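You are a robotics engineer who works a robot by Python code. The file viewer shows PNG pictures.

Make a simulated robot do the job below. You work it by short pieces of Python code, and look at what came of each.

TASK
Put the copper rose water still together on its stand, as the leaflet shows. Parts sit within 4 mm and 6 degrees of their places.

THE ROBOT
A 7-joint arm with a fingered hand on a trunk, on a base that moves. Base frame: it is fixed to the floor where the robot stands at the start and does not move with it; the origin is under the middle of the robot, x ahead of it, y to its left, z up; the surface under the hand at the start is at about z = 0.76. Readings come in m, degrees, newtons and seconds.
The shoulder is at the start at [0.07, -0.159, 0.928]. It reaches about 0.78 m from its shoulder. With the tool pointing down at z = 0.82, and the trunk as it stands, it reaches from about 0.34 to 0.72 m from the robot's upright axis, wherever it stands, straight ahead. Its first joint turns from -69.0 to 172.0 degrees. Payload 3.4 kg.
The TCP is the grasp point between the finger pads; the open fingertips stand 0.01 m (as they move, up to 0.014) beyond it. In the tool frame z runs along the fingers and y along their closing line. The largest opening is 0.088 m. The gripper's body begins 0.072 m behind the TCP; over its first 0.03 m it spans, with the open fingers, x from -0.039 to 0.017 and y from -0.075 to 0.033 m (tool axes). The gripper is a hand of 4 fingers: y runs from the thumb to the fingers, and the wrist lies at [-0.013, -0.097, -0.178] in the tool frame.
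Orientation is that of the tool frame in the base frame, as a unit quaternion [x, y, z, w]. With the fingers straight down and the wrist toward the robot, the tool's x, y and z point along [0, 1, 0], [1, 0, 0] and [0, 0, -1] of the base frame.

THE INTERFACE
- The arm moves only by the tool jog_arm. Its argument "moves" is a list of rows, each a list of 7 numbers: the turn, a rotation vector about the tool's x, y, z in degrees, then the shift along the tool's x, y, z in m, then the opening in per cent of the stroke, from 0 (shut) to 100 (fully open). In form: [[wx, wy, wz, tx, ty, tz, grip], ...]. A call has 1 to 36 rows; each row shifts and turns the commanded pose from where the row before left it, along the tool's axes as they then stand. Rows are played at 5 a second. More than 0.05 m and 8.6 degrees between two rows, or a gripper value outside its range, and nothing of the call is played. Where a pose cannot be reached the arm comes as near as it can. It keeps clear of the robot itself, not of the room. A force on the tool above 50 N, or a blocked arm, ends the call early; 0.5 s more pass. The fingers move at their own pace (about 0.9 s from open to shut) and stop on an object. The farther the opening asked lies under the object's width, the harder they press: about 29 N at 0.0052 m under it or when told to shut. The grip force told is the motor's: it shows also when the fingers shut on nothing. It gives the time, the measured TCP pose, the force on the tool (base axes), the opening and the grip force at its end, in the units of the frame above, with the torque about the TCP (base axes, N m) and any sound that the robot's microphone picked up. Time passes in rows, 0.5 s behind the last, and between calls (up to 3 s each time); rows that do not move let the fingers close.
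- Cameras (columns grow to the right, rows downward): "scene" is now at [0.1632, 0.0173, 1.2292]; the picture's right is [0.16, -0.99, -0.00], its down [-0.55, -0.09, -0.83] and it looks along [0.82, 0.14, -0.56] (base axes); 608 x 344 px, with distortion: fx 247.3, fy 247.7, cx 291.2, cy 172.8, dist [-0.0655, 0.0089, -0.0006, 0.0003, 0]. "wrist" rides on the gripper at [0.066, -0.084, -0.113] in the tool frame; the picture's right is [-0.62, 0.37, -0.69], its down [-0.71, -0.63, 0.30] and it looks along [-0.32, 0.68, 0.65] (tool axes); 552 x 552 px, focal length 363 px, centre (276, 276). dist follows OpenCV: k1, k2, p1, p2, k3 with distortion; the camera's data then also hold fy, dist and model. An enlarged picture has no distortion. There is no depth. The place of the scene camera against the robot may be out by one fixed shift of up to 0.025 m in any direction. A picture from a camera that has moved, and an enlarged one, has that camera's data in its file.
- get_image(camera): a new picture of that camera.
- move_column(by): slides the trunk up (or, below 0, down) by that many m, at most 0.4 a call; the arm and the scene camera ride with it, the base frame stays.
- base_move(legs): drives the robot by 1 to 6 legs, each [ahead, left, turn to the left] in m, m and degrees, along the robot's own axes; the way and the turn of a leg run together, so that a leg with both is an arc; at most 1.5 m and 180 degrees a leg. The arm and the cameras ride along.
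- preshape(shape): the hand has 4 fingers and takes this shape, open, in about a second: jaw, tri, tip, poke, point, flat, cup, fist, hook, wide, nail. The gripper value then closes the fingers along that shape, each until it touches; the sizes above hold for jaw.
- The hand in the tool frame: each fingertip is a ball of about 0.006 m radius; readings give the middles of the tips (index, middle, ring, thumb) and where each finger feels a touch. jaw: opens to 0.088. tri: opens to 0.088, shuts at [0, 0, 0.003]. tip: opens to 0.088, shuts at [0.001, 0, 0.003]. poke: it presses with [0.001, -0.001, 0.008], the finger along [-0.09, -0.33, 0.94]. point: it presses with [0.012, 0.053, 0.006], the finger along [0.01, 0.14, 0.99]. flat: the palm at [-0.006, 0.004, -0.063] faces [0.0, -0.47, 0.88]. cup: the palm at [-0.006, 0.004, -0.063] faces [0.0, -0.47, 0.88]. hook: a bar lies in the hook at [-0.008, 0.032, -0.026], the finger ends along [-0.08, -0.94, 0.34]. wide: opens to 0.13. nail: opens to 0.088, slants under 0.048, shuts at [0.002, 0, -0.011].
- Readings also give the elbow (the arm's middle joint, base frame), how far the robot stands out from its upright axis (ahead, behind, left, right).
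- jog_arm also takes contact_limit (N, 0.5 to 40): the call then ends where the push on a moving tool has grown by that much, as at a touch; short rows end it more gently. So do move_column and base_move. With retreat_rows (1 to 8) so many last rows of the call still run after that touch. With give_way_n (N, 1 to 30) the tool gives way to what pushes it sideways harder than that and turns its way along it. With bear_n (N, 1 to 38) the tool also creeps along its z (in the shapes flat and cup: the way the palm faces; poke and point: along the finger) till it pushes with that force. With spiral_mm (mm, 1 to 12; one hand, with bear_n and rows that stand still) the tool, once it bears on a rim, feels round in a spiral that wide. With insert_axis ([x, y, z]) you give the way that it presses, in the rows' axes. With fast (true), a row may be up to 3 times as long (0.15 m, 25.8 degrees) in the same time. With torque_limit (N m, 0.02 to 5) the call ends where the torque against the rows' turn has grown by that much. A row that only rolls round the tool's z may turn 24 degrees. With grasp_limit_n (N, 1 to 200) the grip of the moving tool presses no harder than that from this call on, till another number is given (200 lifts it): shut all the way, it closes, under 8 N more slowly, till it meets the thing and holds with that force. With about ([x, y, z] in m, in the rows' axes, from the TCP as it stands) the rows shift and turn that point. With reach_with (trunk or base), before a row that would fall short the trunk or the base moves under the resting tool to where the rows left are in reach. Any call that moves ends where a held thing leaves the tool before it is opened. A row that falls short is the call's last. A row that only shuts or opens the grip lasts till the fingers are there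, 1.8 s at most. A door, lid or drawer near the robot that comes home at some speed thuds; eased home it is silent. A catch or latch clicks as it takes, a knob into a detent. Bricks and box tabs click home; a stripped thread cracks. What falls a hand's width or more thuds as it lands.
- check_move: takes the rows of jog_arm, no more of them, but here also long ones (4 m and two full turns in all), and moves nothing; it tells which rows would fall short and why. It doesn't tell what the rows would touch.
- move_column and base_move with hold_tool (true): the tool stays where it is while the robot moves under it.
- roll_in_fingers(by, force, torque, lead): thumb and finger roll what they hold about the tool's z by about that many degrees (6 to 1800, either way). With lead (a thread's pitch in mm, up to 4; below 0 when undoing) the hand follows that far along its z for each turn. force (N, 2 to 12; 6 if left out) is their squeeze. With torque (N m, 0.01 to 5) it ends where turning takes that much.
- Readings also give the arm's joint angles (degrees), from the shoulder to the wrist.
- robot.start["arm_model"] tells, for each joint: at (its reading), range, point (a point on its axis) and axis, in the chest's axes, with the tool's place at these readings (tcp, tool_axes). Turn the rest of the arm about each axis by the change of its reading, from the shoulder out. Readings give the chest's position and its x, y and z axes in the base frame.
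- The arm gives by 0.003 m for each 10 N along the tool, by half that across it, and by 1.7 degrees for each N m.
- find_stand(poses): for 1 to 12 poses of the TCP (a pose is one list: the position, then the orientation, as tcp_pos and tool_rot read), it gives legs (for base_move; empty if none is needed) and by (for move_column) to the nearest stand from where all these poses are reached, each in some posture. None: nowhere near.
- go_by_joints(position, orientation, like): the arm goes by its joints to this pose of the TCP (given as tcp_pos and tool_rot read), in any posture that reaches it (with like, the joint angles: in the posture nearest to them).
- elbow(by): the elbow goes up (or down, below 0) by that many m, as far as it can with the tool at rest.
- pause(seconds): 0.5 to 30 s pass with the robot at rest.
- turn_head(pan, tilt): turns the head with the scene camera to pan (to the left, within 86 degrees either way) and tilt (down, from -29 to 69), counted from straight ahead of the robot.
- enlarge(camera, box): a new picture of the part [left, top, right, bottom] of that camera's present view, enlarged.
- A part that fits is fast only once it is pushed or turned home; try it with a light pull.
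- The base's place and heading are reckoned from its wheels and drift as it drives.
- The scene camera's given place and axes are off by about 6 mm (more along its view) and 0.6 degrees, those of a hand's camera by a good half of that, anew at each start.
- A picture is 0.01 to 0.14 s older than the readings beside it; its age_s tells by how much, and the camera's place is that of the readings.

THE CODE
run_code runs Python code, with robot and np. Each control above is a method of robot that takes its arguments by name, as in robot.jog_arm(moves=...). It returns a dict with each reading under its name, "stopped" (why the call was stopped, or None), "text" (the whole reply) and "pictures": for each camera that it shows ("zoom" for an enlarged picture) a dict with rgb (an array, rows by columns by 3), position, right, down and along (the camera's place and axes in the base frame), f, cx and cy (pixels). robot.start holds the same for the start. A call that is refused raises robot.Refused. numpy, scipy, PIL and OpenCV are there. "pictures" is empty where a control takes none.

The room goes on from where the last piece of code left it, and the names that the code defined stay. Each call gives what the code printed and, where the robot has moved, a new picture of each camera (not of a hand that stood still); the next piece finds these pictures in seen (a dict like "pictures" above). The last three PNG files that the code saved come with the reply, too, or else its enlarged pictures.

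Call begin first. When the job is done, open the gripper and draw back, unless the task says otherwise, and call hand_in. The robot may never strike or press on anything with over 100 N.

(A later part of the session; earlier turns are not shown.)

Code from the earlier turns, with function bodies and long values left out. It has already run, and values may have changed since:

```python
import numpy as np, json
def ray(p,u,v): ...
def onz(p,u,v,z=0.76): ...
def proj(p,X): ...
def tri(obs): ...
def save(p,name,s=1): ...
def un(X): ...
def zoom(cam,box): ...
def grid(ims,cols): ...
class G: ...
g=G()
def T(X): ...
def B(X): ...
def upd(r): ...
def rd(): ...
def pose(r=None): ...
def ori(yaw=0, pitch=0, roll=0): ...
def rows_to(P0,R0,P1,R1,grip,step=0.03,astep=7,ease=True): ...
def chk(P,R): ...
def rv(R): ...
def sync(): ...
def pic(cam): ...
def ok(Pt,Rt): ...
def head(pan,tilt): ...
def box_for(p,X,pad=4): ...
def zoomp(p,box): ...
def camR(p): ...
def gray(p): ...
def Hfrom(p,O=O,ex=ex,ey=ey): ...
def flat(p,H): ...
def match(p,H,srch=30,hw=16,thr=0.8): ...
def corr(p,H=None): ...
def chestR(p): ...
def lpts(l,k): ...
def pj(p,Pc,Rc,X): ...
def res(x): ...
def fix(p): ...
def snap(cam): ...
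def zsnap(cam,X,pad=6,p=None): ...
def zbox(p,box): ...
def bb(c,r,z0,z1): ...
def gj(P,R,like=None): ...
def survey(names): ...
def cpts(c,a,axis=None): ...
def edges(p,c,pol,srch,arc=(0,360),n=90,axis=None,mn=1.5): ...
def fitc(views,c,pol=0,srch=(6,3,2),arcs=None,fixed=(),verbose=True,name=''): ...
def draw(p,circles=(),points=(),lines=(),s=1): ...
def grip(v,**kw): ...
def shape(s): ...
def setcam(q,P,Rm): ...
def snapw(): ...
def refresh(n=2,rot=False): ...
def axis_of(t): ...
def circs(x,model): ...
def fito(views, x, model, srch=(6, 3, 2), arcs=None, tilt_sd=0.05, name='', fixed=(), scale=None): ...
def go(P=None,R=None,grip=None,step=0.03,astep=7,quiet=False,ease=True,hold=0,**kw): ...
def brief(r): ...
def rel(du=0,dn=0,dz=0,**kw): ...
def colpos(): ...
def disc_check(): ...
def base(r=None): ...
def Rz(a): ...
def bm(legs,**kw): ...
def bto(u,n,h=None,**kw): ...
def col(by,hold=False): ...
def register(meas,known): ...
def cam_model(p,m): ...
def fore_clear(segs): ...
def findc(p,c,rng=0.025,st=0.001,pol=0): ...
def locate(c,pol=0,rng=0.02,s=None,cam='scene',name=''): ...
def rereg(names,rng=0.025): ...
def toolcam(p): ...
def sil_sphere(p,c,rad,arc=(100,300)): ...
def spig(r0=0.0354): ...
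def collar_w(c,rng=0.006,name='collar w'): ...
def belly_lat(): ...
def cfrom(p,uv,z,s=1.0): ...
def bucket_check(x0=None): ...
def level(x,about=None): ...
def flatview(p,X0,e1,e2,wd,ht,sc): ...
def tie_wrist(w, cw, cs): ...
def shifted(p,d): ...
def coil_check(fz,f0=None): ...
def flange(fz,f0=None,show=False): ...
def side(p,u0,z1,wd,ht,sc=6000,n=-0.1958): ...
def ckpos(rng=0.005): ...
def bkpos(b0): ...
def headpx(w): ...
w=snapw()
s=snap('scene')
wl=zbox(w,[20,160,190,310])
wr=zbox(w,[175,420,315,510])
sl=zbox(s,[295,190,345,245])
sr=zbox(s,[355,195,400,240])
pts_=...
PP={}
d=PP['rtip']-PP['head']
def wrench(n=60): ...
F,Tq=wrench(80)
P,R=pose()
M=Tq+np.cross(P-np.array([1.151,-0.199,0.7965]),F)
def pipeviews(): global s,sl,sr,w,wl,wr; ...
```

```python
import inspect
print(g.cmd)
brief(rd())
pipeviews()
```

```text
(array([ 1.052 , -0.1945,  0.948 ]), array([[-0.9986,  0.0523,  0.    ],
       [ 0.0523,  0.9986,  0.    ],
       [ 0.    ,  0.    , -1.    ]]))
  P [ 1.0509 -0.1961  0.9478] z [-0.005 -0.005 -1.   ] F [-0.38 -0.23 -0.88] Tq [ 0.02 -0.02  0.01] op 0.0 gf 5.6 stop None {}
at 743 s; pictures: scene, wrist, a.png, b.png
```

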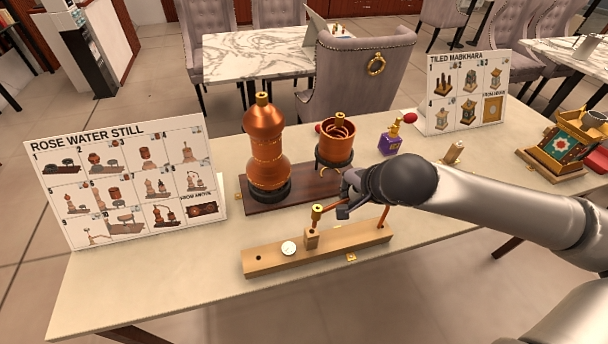

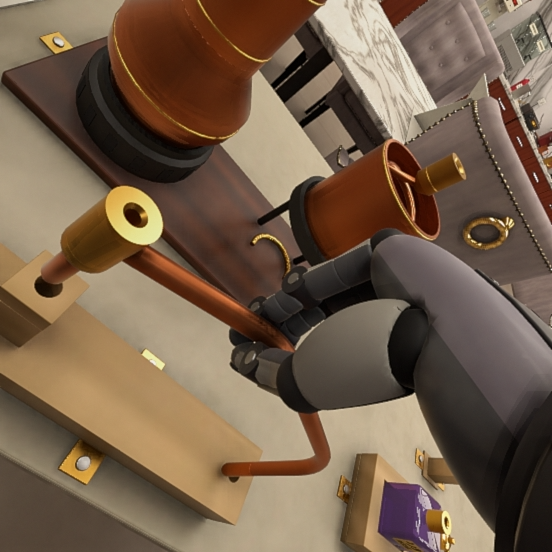

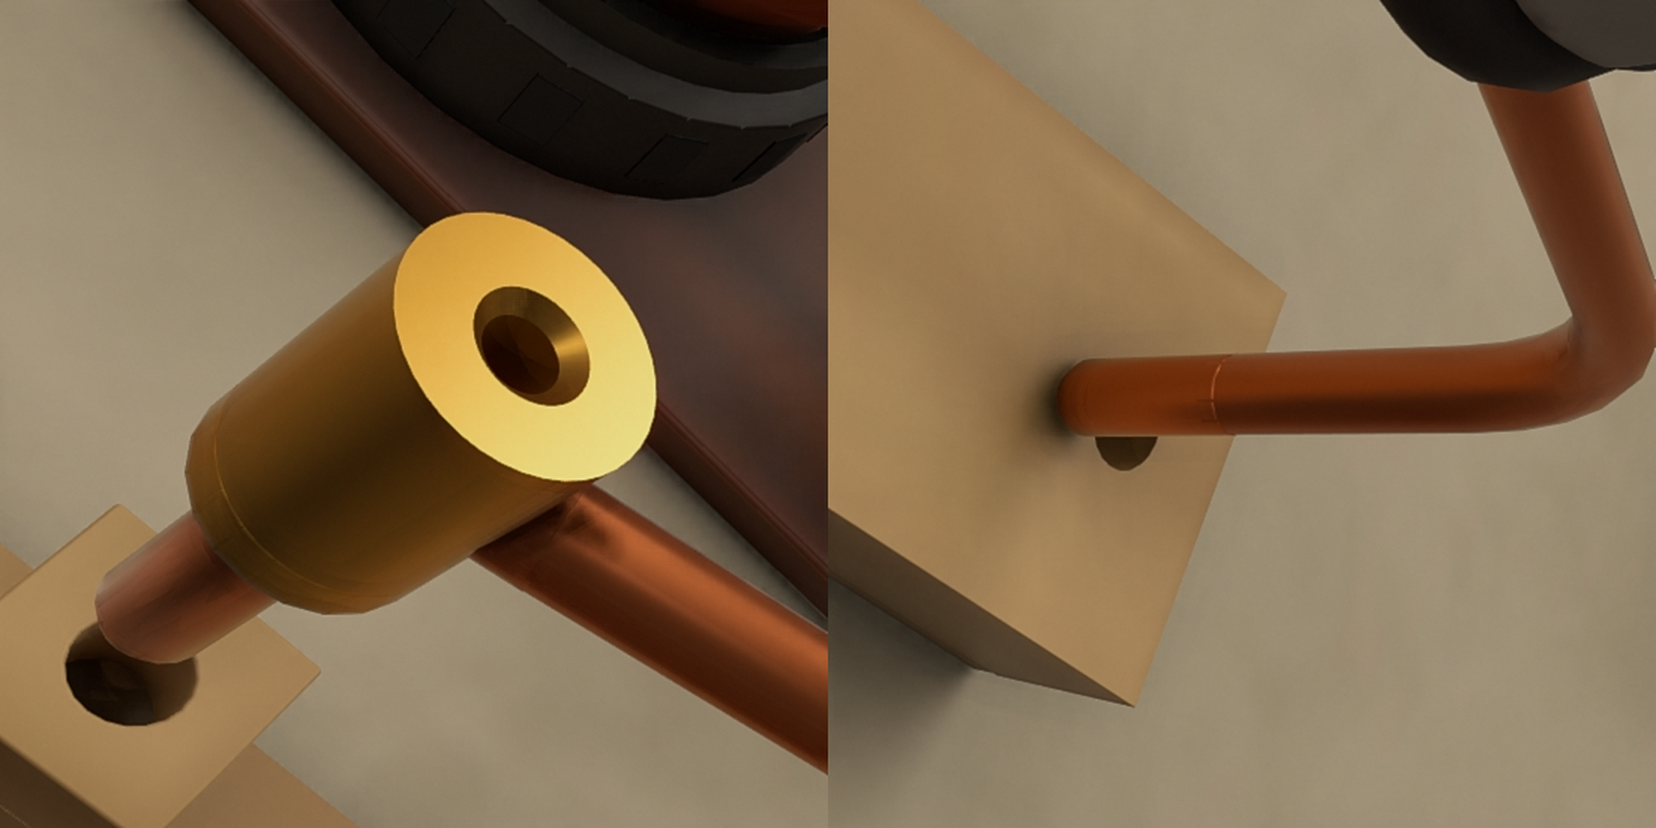

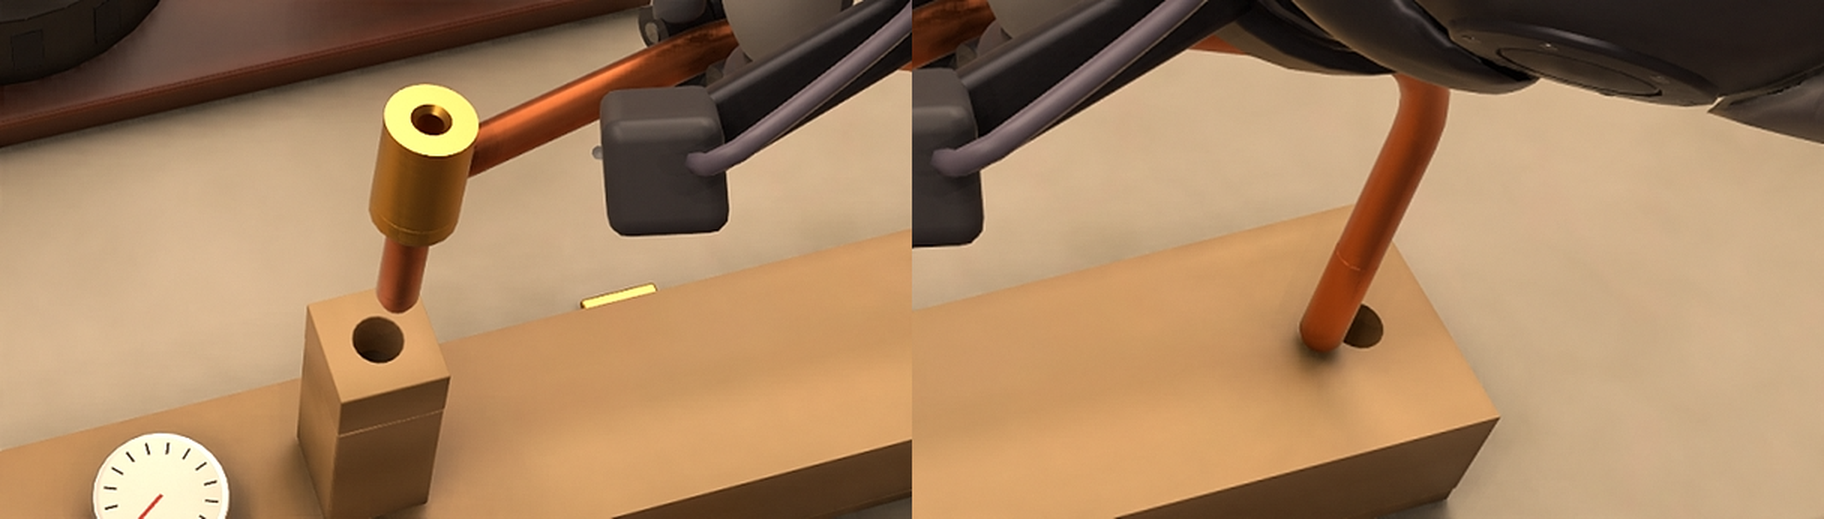

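```python
def tr(a,pa,b,pb,k=1.5):
    return tri([(a,pa[0]/k,pa[1]/k),(b,pb[0]/k,pb[1]/k)])
print(wl['rgb'].shape,wr['rgb'].shape,sl['rgb'].shape,sr['rgb'].shape)
print('head',tr(wl,(530,345),sl,(431,120)))
print('ltip',tr(wl,(148,615),sl,(398,295)))
print('lhole',tr(wl,(132,671),sl,(378,340)))
print('rtip',tr(wr,(1092-828,397),sr,(1321-912,331)))
print('rring',tr(wr,(1236-828,395),sr,(1353-912,257)))
print('rhole',tr(wr,(1126-828,436),sr,(1361-912,326)))
```

```text
(552, 552, 3) (552, 552, 3) (346, 608, 3) (346, 608, 3)
head (array([ 0.9812, -0.1999,  0.9624]), array([0.0004, 0.0004]))
ltip (array([ 0.9764, -0.2056,  0.9022]), array([0.0002, 0.0002]))
lhole (array([ 0.9784, -0.1937,  0.8606]), array([0.0002, 0.0002]))
rtip (array([ 1.166 , -0.1978,  0.8036]), array([0.0011, 0.0011]))
rring (array([ 1.1644, -0.1973,  0.8359]), array([0.0015, 0.0015]))
rhole (array([ 1.1765, -0.1983,  0.8012]), array([0.0006, 0.0006]))
at 743 s; pictures: none, as the robot has not moved
```

```python
r=go([1.052,-0.1945,0.948],ori(-8),astep=1.5,ease=False,hold=1)
r=rel(dz=-0.004,step=0.001,ease=False,hold=2,contact_limit=4)
pipeviews()
```

```text
P [ 1.0514 -0.1954  0.948 ] z [-0.005 -0.007 -1.   ] F [ 0.78  0.36 -0.1 ] Tq [ 0.    0.01 -0.02] op 0.0 gf 5.2 stop None {}
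     err [-0.6 -0.9 -0.  -0.4  0.3 -0.2]
  P [ 1.0509 -0.1958  0.9433] z [-0.005 -0.003 -1.   ] F [-0.27 -0.25 -0.32] Tq [ 0.03 -0.03  0.  ] op 0.0 gf 5.5 stop None {}
     err [-1.1 -1.3 -0.7 -0.2  0.3 -0.1]
at 746 s; pictures: scene, wrist, a.png, b.png
```

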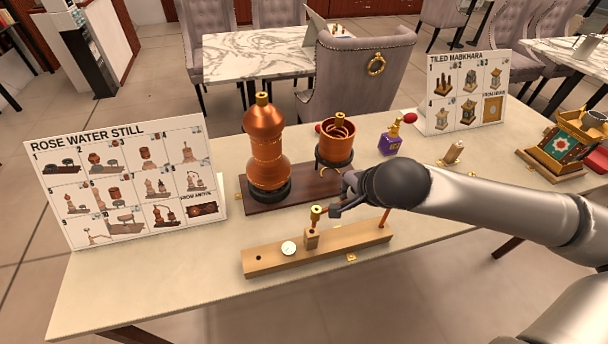

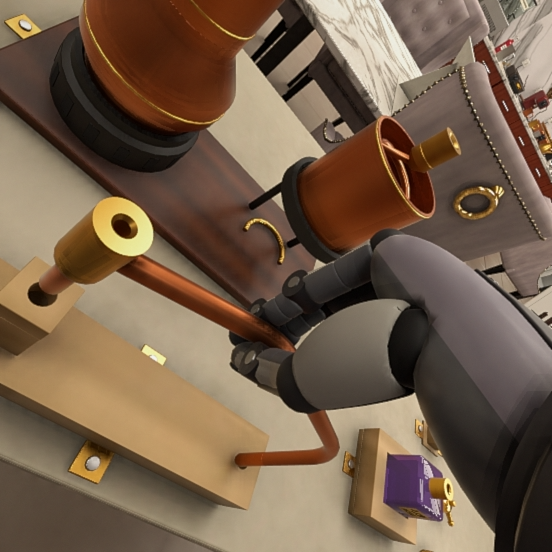

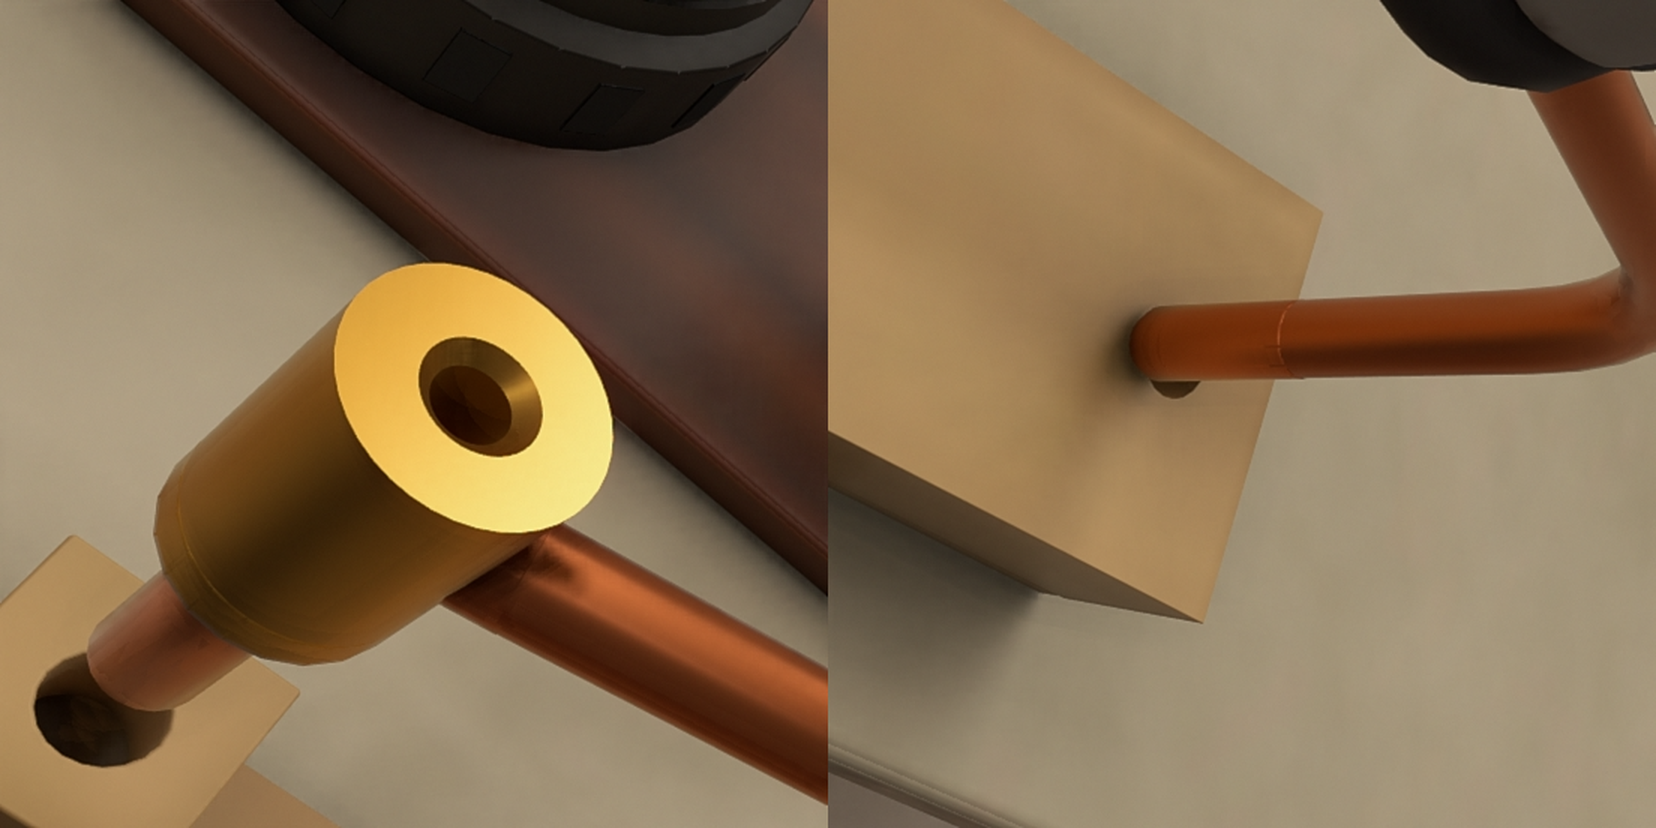

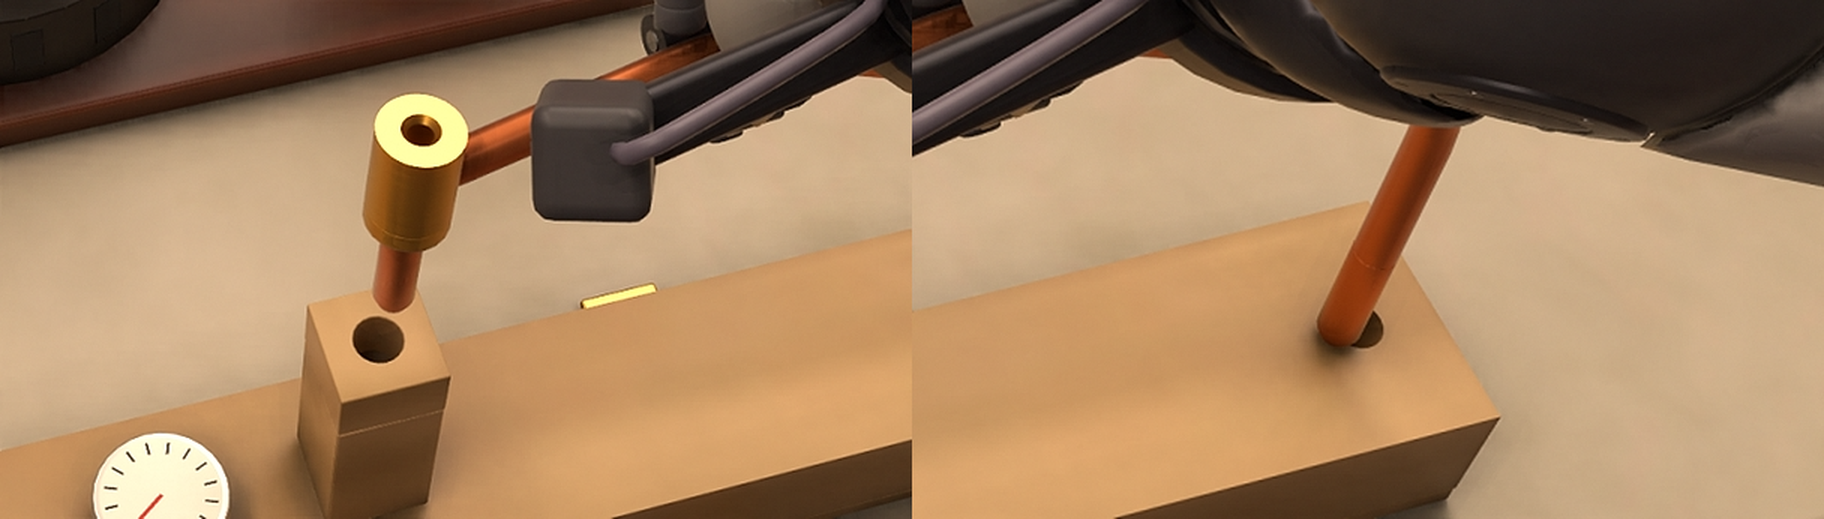

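```python
print('head',tr(wl,(477,398),sl,(421,130)))
print('ltip',tr(wl,(140,660),sl,(393,295)))
print('lhole',tr(wl,(103,710),sl,(378,340)))
print('rtip',tr(wr,(1162-828,344),sr,(1338-912,328)))
r=rel(dz=-0.004,step=0.001,ease=False,hold=2,contact_limit=4)
pipeviews()
```

```text
head (array([ 0.9812, -0.1958,  0.9525]), array([0.0002, 0.0002]))
ltip (array([ 0.9778, -0.2003,  0.8925]), array([0.0001, 0.0001]))
lhole (array([ 0.979 , -0.1929,  0.8585]), array([0.0002, 0.0002]))
rtip (array([ 1.1685, -0.1992,  0.8069]), array([0.0014, 0.0014]))
  P [ 1.0505 -0.1963  0.9395] z [-0.007 -0.005 -1.   ] F [-0.02 -0.4  -0.93] Tq [0.   0.   0.01] op 0.0 gf 4.8 stop None {}
     err [-1.5 -1.8 -0.5 -0.3  0.4 -0.1]
at 747 s; pictures: scene, wrist, a.png, b.png
```

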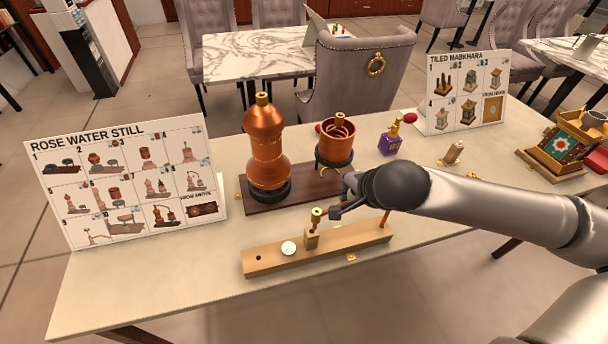

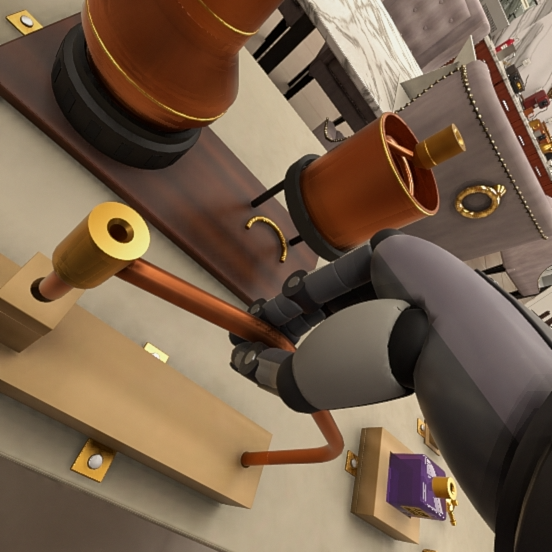

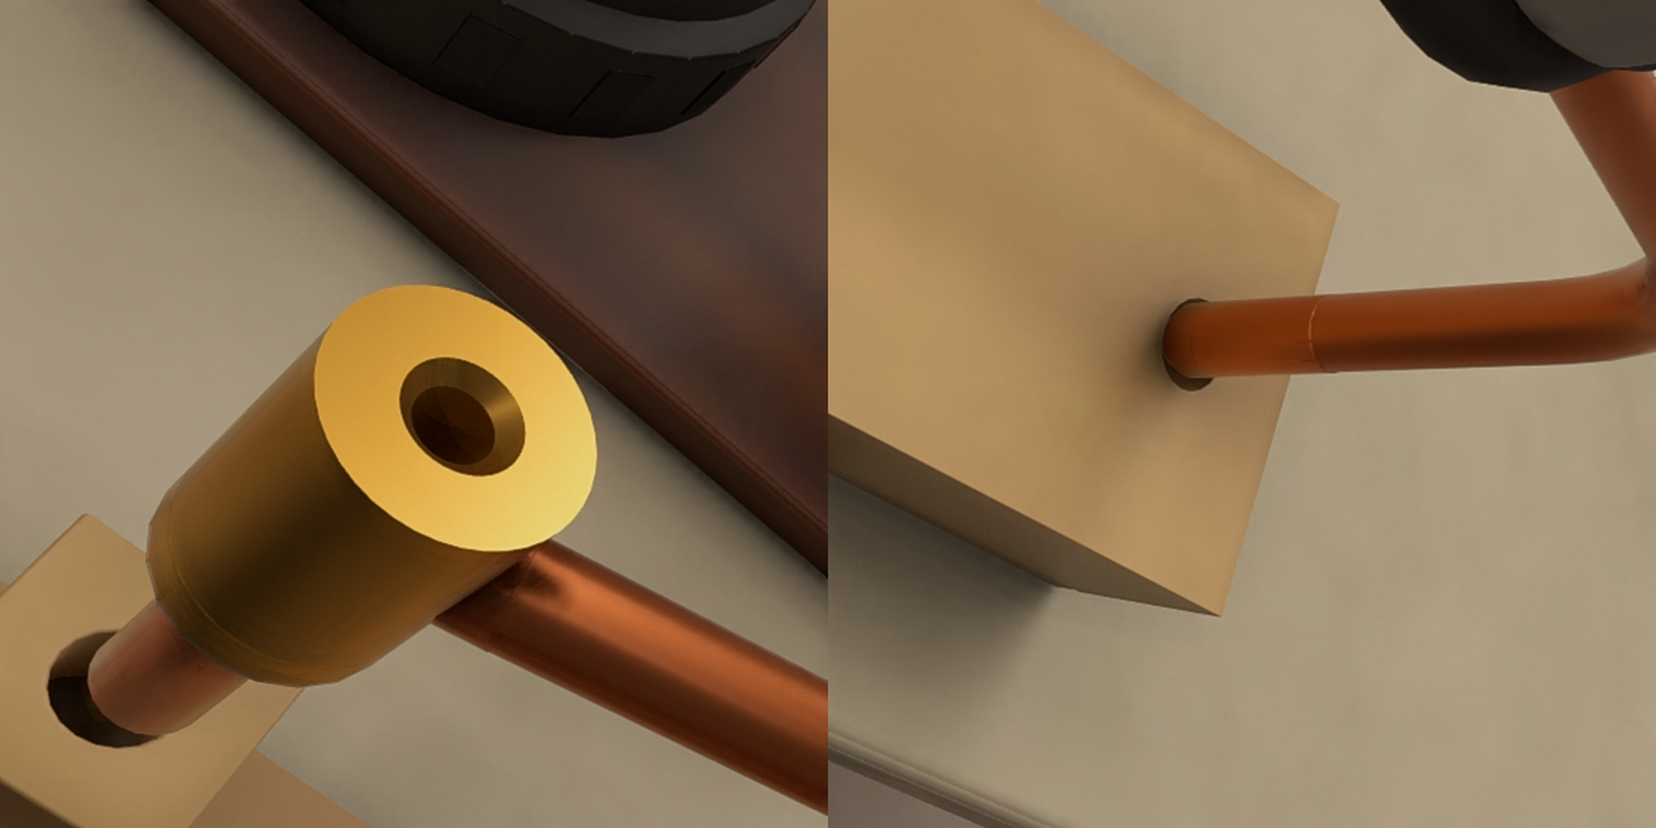

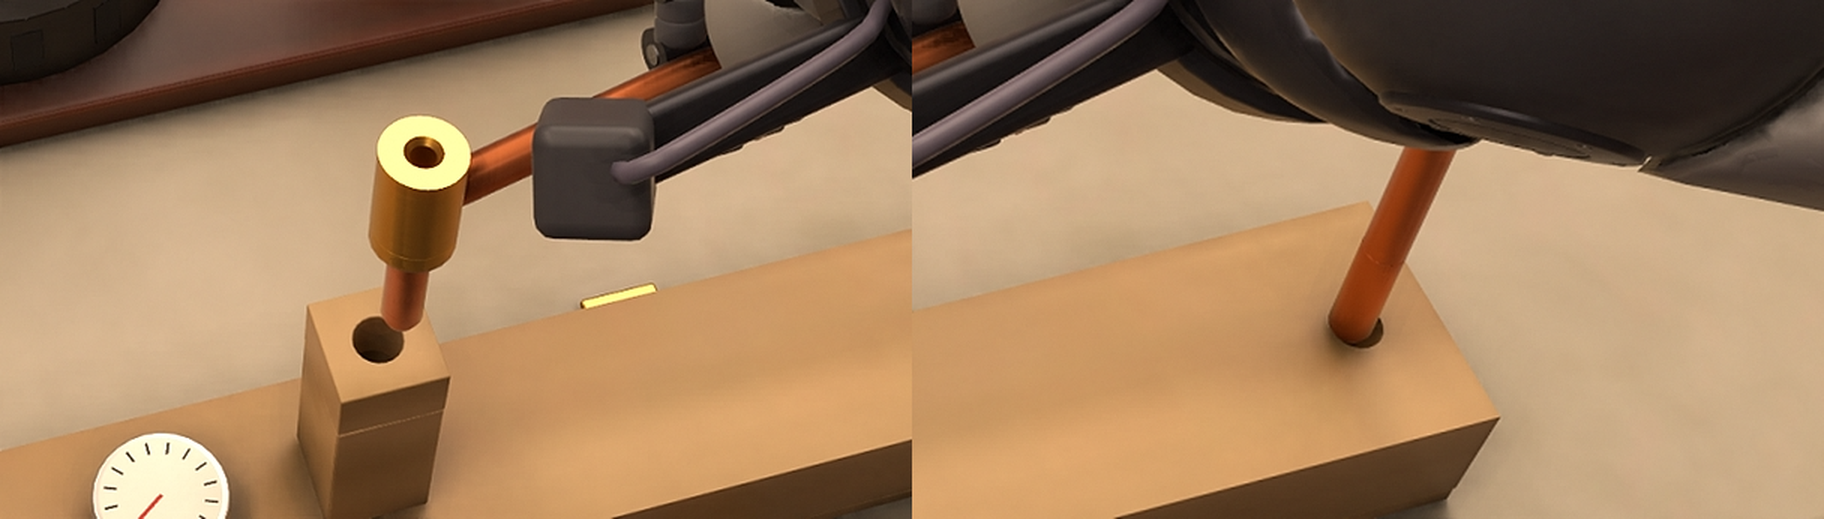

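```python
print('head',tr(wl,(459,418),sl,(424,152)))
print('ltip',tr(wl,(140,683),sl,(401,314)))
r=rel(dz=-0.004,dn=0.001,step=0.001,ease=False,hold=2,contact_limit=4)
pipeviews()
```

```text
head (array([ 0.981 , -0.1991,  0.9495]), array([0.0005, 0.0005]))
ltip (array([ 0.9794, -0.2017,  0.8863]), array([0.0005, 0.0005]))
  P [ 1.0515 -0.195   0.9352] z [-0.007 -0.005 -1.   ] F [-0.   -0.23 -0.81] Tq [ 0.   -0.04 -0.02] op 0.0 gf 5.2 stop None {}
     err [-0.5 -1.5 -0.8 -0.3  0.4 -0.1]
at 749 s; pictures: scene, wrist, a.png, b.png
```

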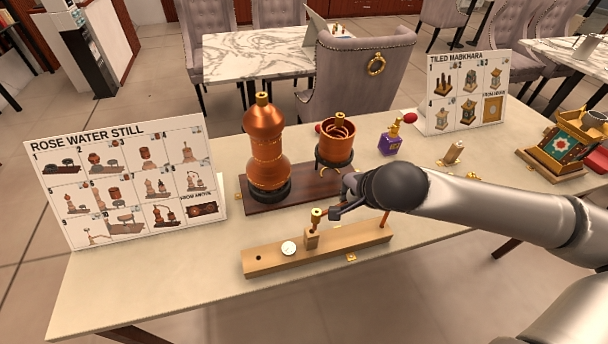

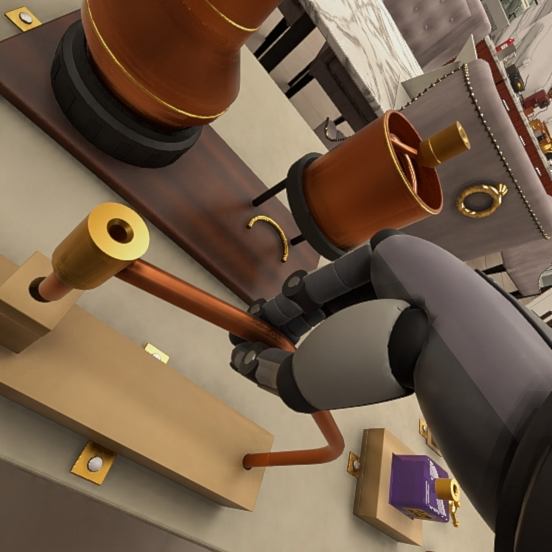

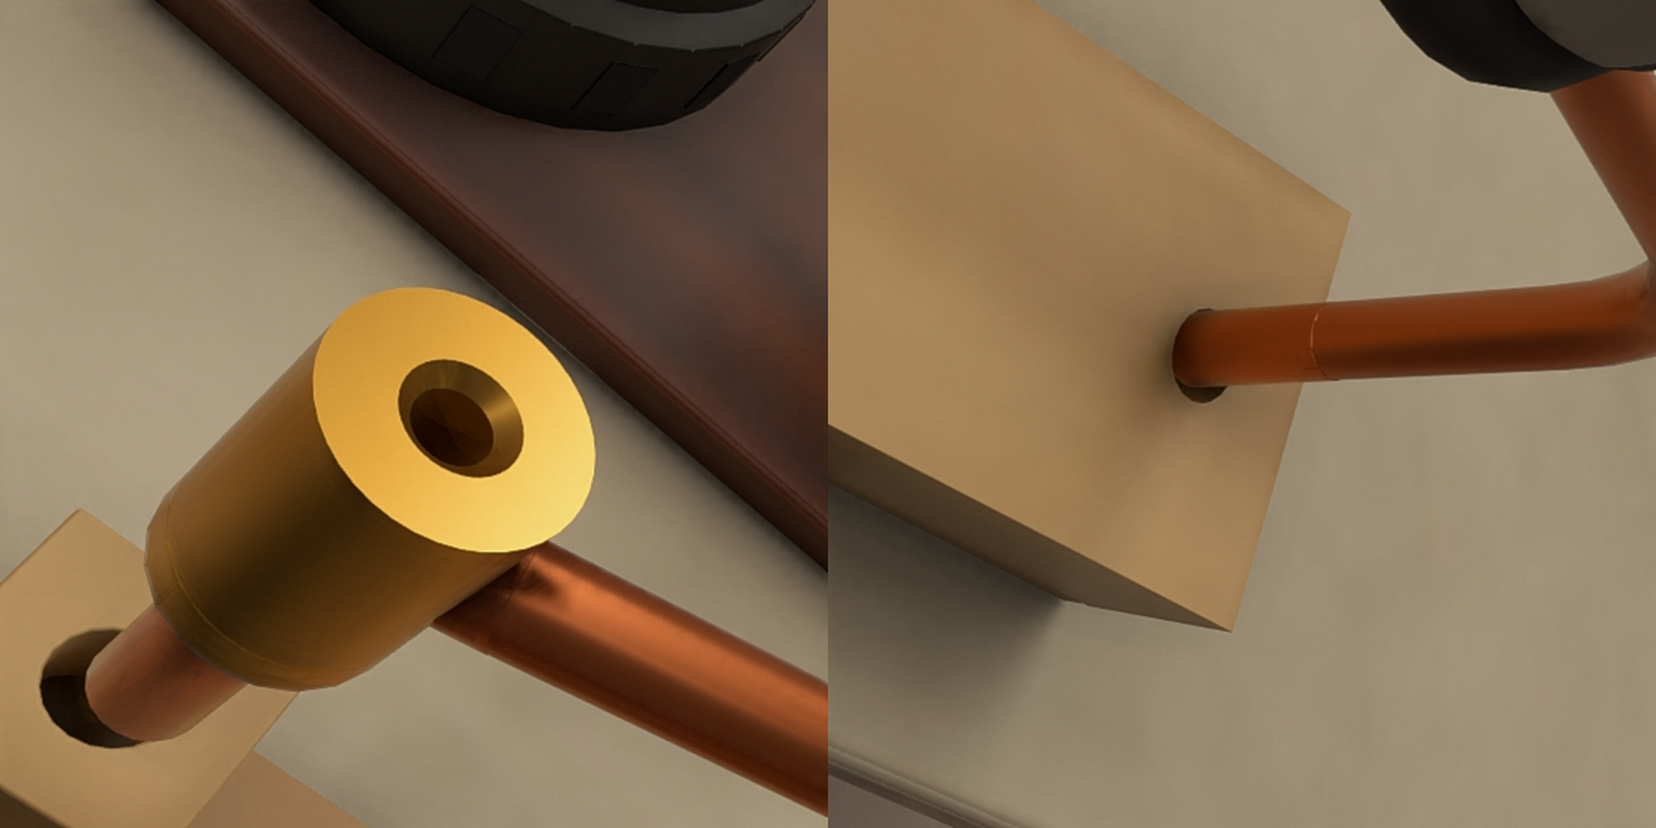

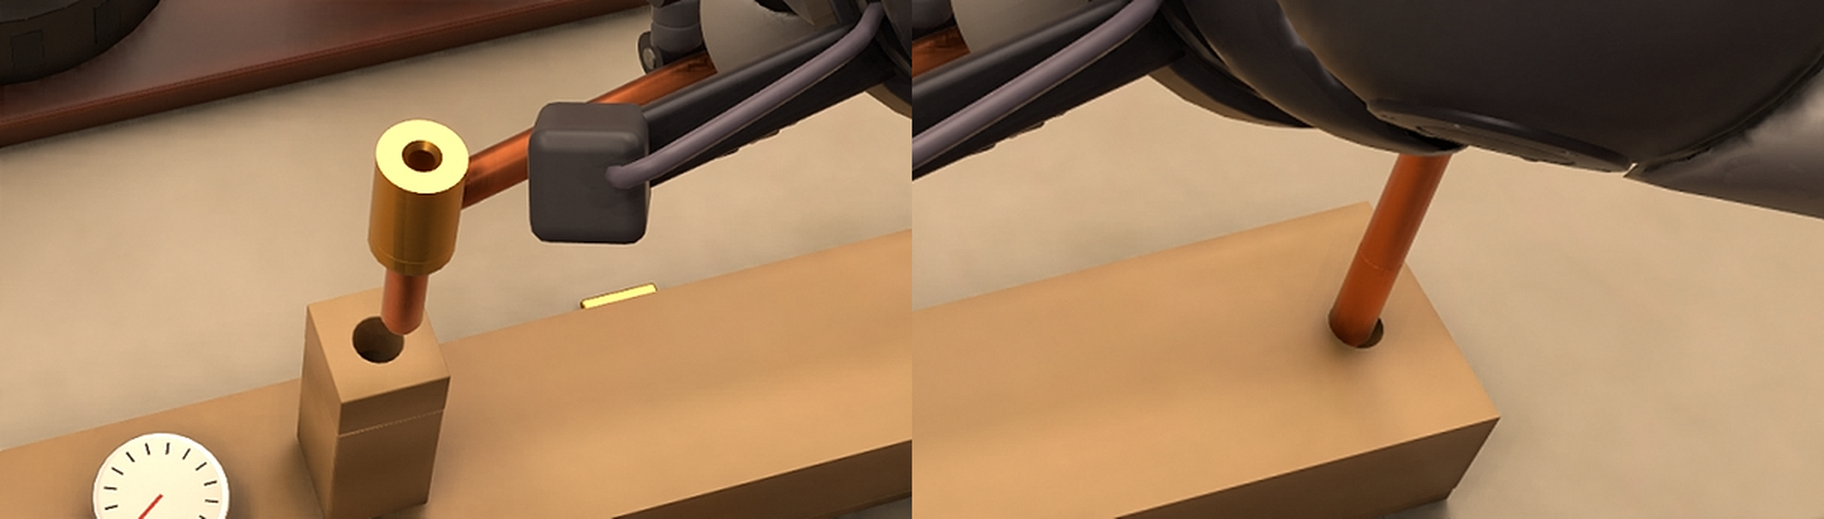

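```python
r=rel(dz=-0.008,dn=0.0035,du=-0.001,step=0.001,ease=False,hold=2,contact_limit=4)
pipeviews()
```

```text
P [ 1.0518 -0.192   0.9275] z [-0.007 -0.005 -1.   ] F [-0.14 -0.27 -1.28] Tq [0.01 0.04 0.01] op 0.0 gf 5.1 stop None {}
     err [ 0.8 -2.  -0.5 -0.3  0.4 -0.1]
at 751 s; pictures: scene, wrist, a.png, b.png
```

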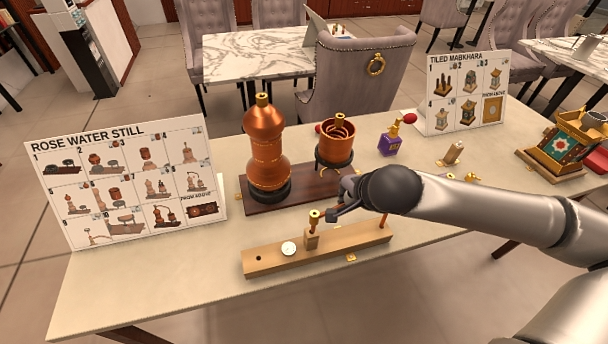

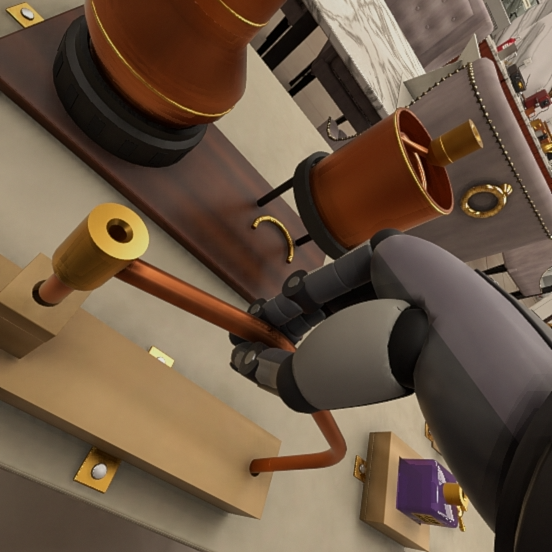

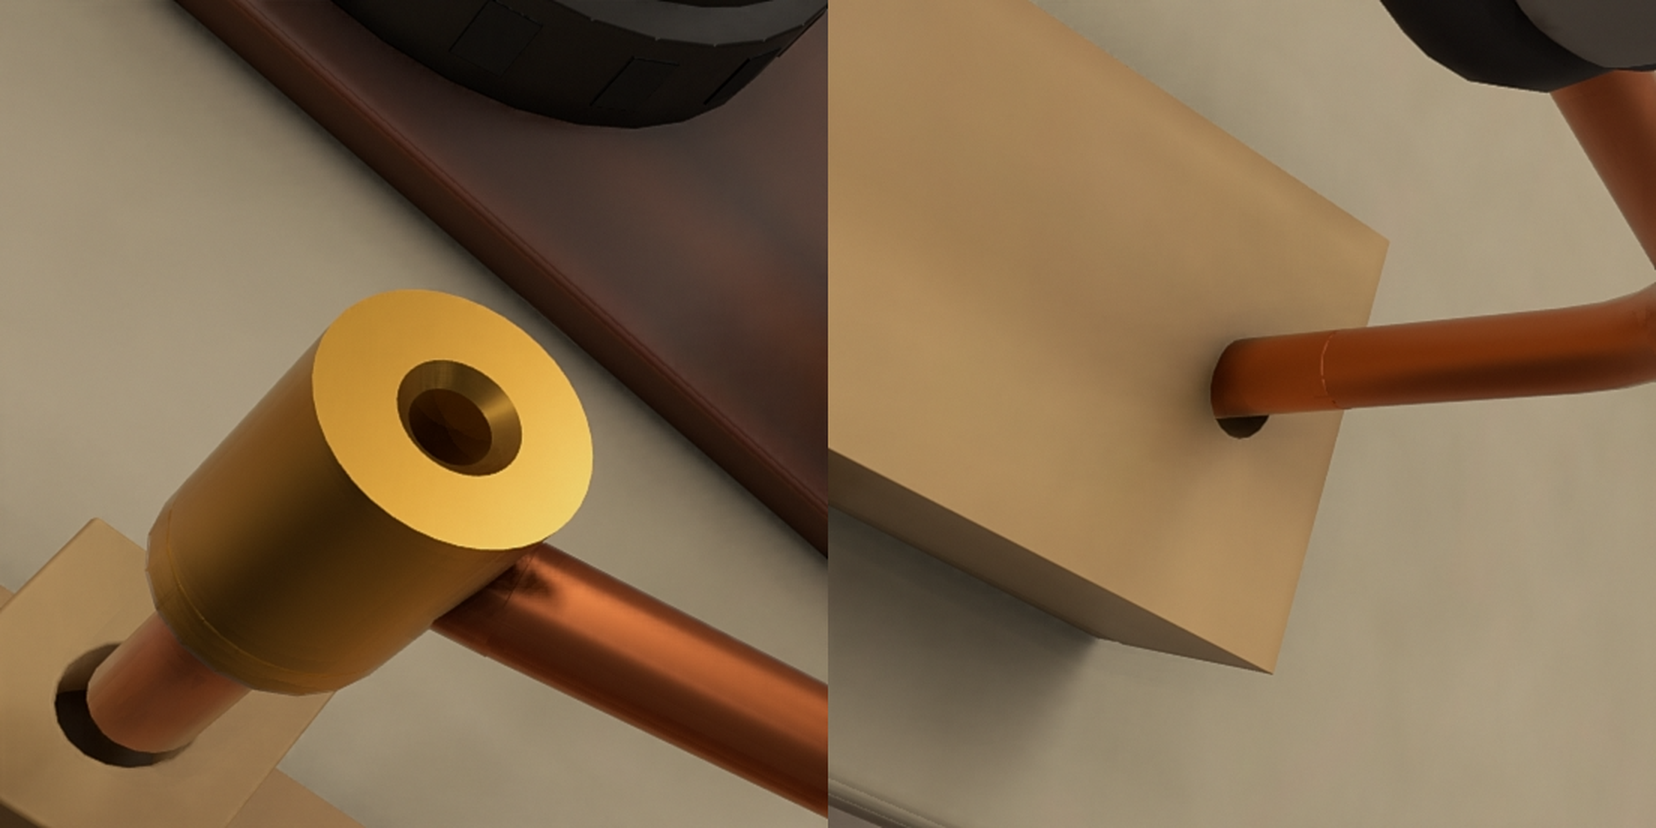

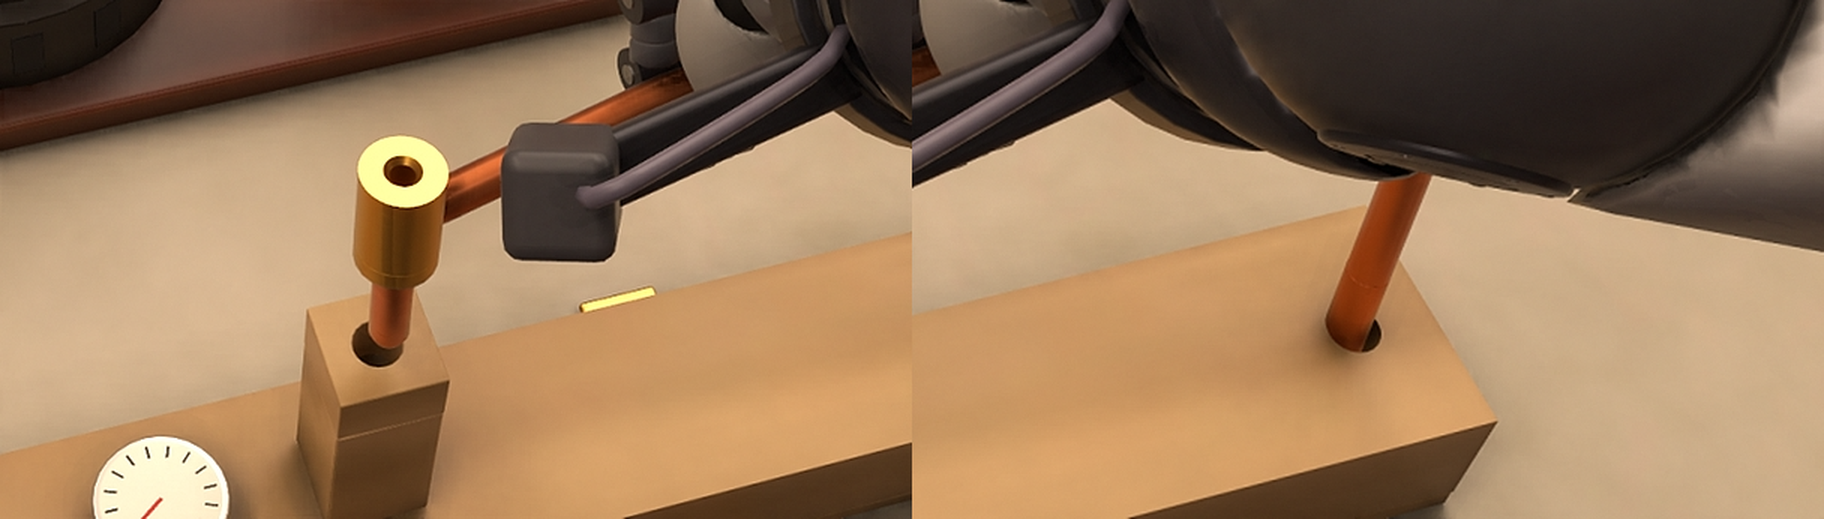

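```python
print('head',tr(wl,(457,420),sl,(403,171)))
print('ltip',tr(wl,(140,700),sl,(389,331)))
print('lhole',tr(wl,(123,705),sl,(377,344)))
r=rel(dz=-0.006,dn=0.0005,du=-0.0005,step=0.001,ease=False,hold=2,contact_limit=4)
pipeviews()
```

```text
head (array([ 0.9803, -0.1912,  0.9326]), array([0.0003, 0.0003]))
ltip (array([ 0.9792, -0.1976,  0.8729]), array([0.0001, 0.0001]))
lhole (array([ 0.9787, -0.1934,  0.8594]), array([0.0002, 0.0002]))
  P [ 1.0498 -0.1906  0.9215] z [-0.005 -0.005 -1.   ] F [-0.25  0.03 -0.63] Tq [ 0.02  0.01 -0.01] op 0.0 gf 4.7 stop None {}
     err [-0.7 -1.1 -0.5 -0.3  0.3 -0.1]
at 753 s; pictures: scene, wrist, a.png, b.png
```

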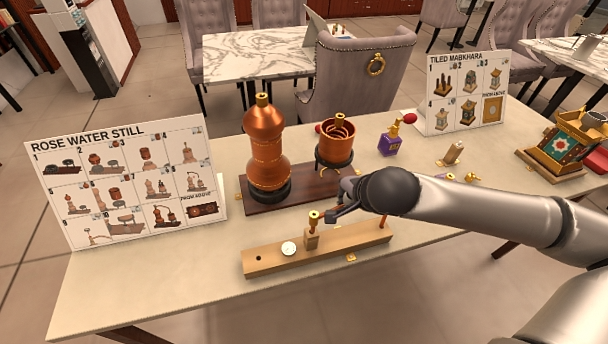

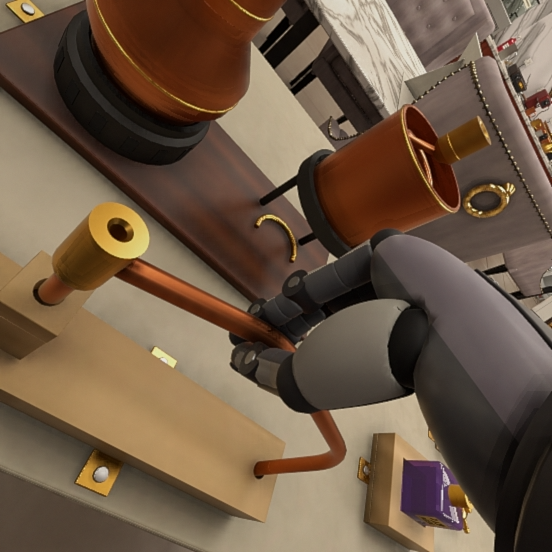

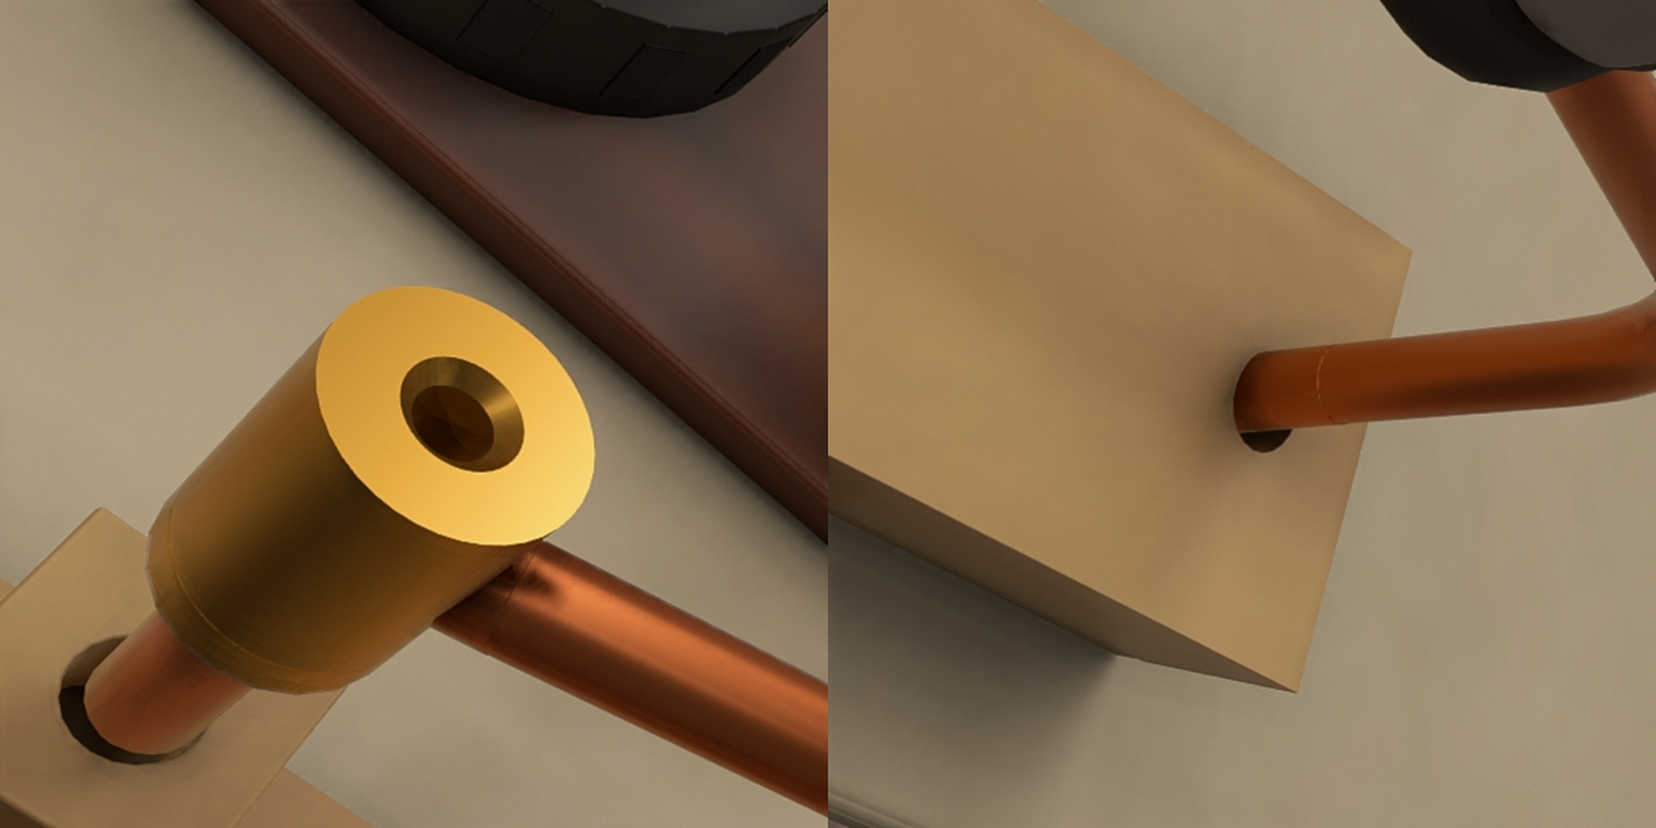

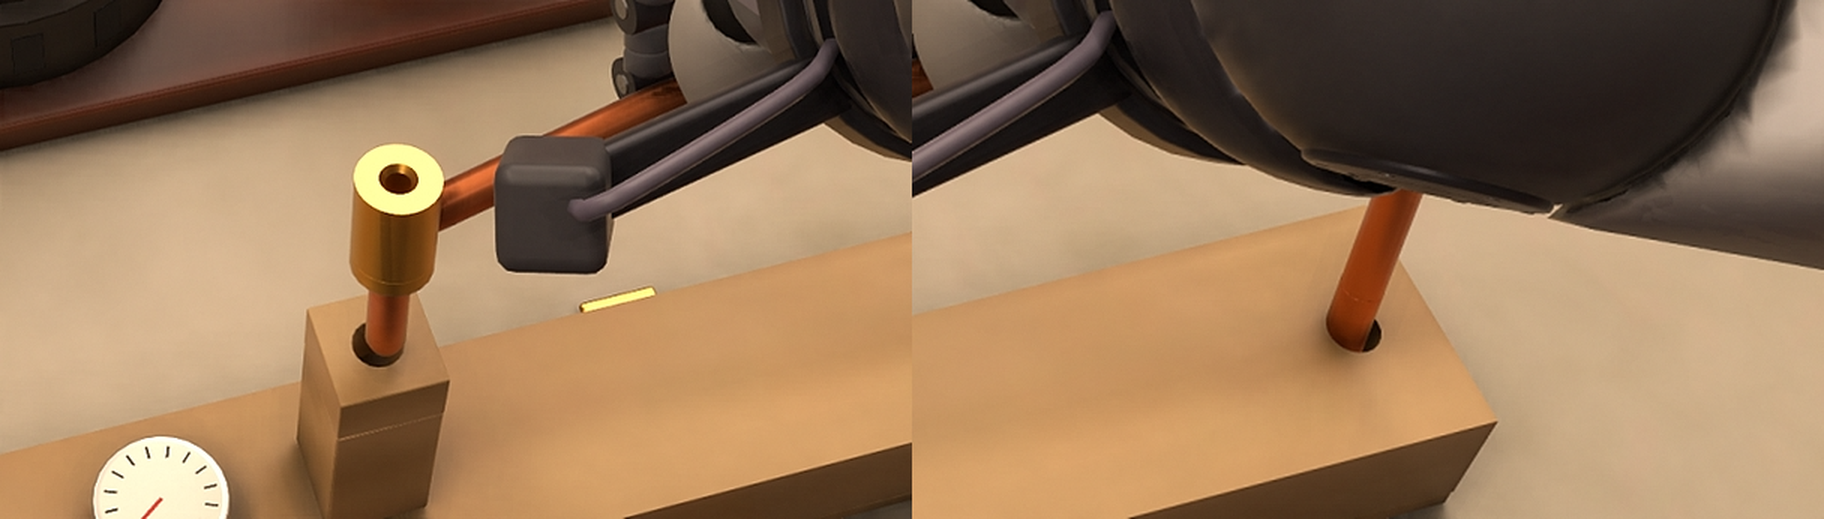

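```python
r=rel(dz=-0.008,dn=0.0,du=-0.0005,step=0.001,ease=False,hold=2,contact_limit=3)
pipeviews()
```

```text
P [ 1.0489 -0.19    0.9149] z [-0.005 -0.005 -1.   ] F [-0.07 -0.25 -0.25] Tq [-0.   -0.01  0.04] op 0.0 gf 4.5 stop None {}
     err [-1.1 -0.5  0.9 -0.3  0.3 -0.1]
at 756 s; pictures: scene, wrist, a.png, b.png
```

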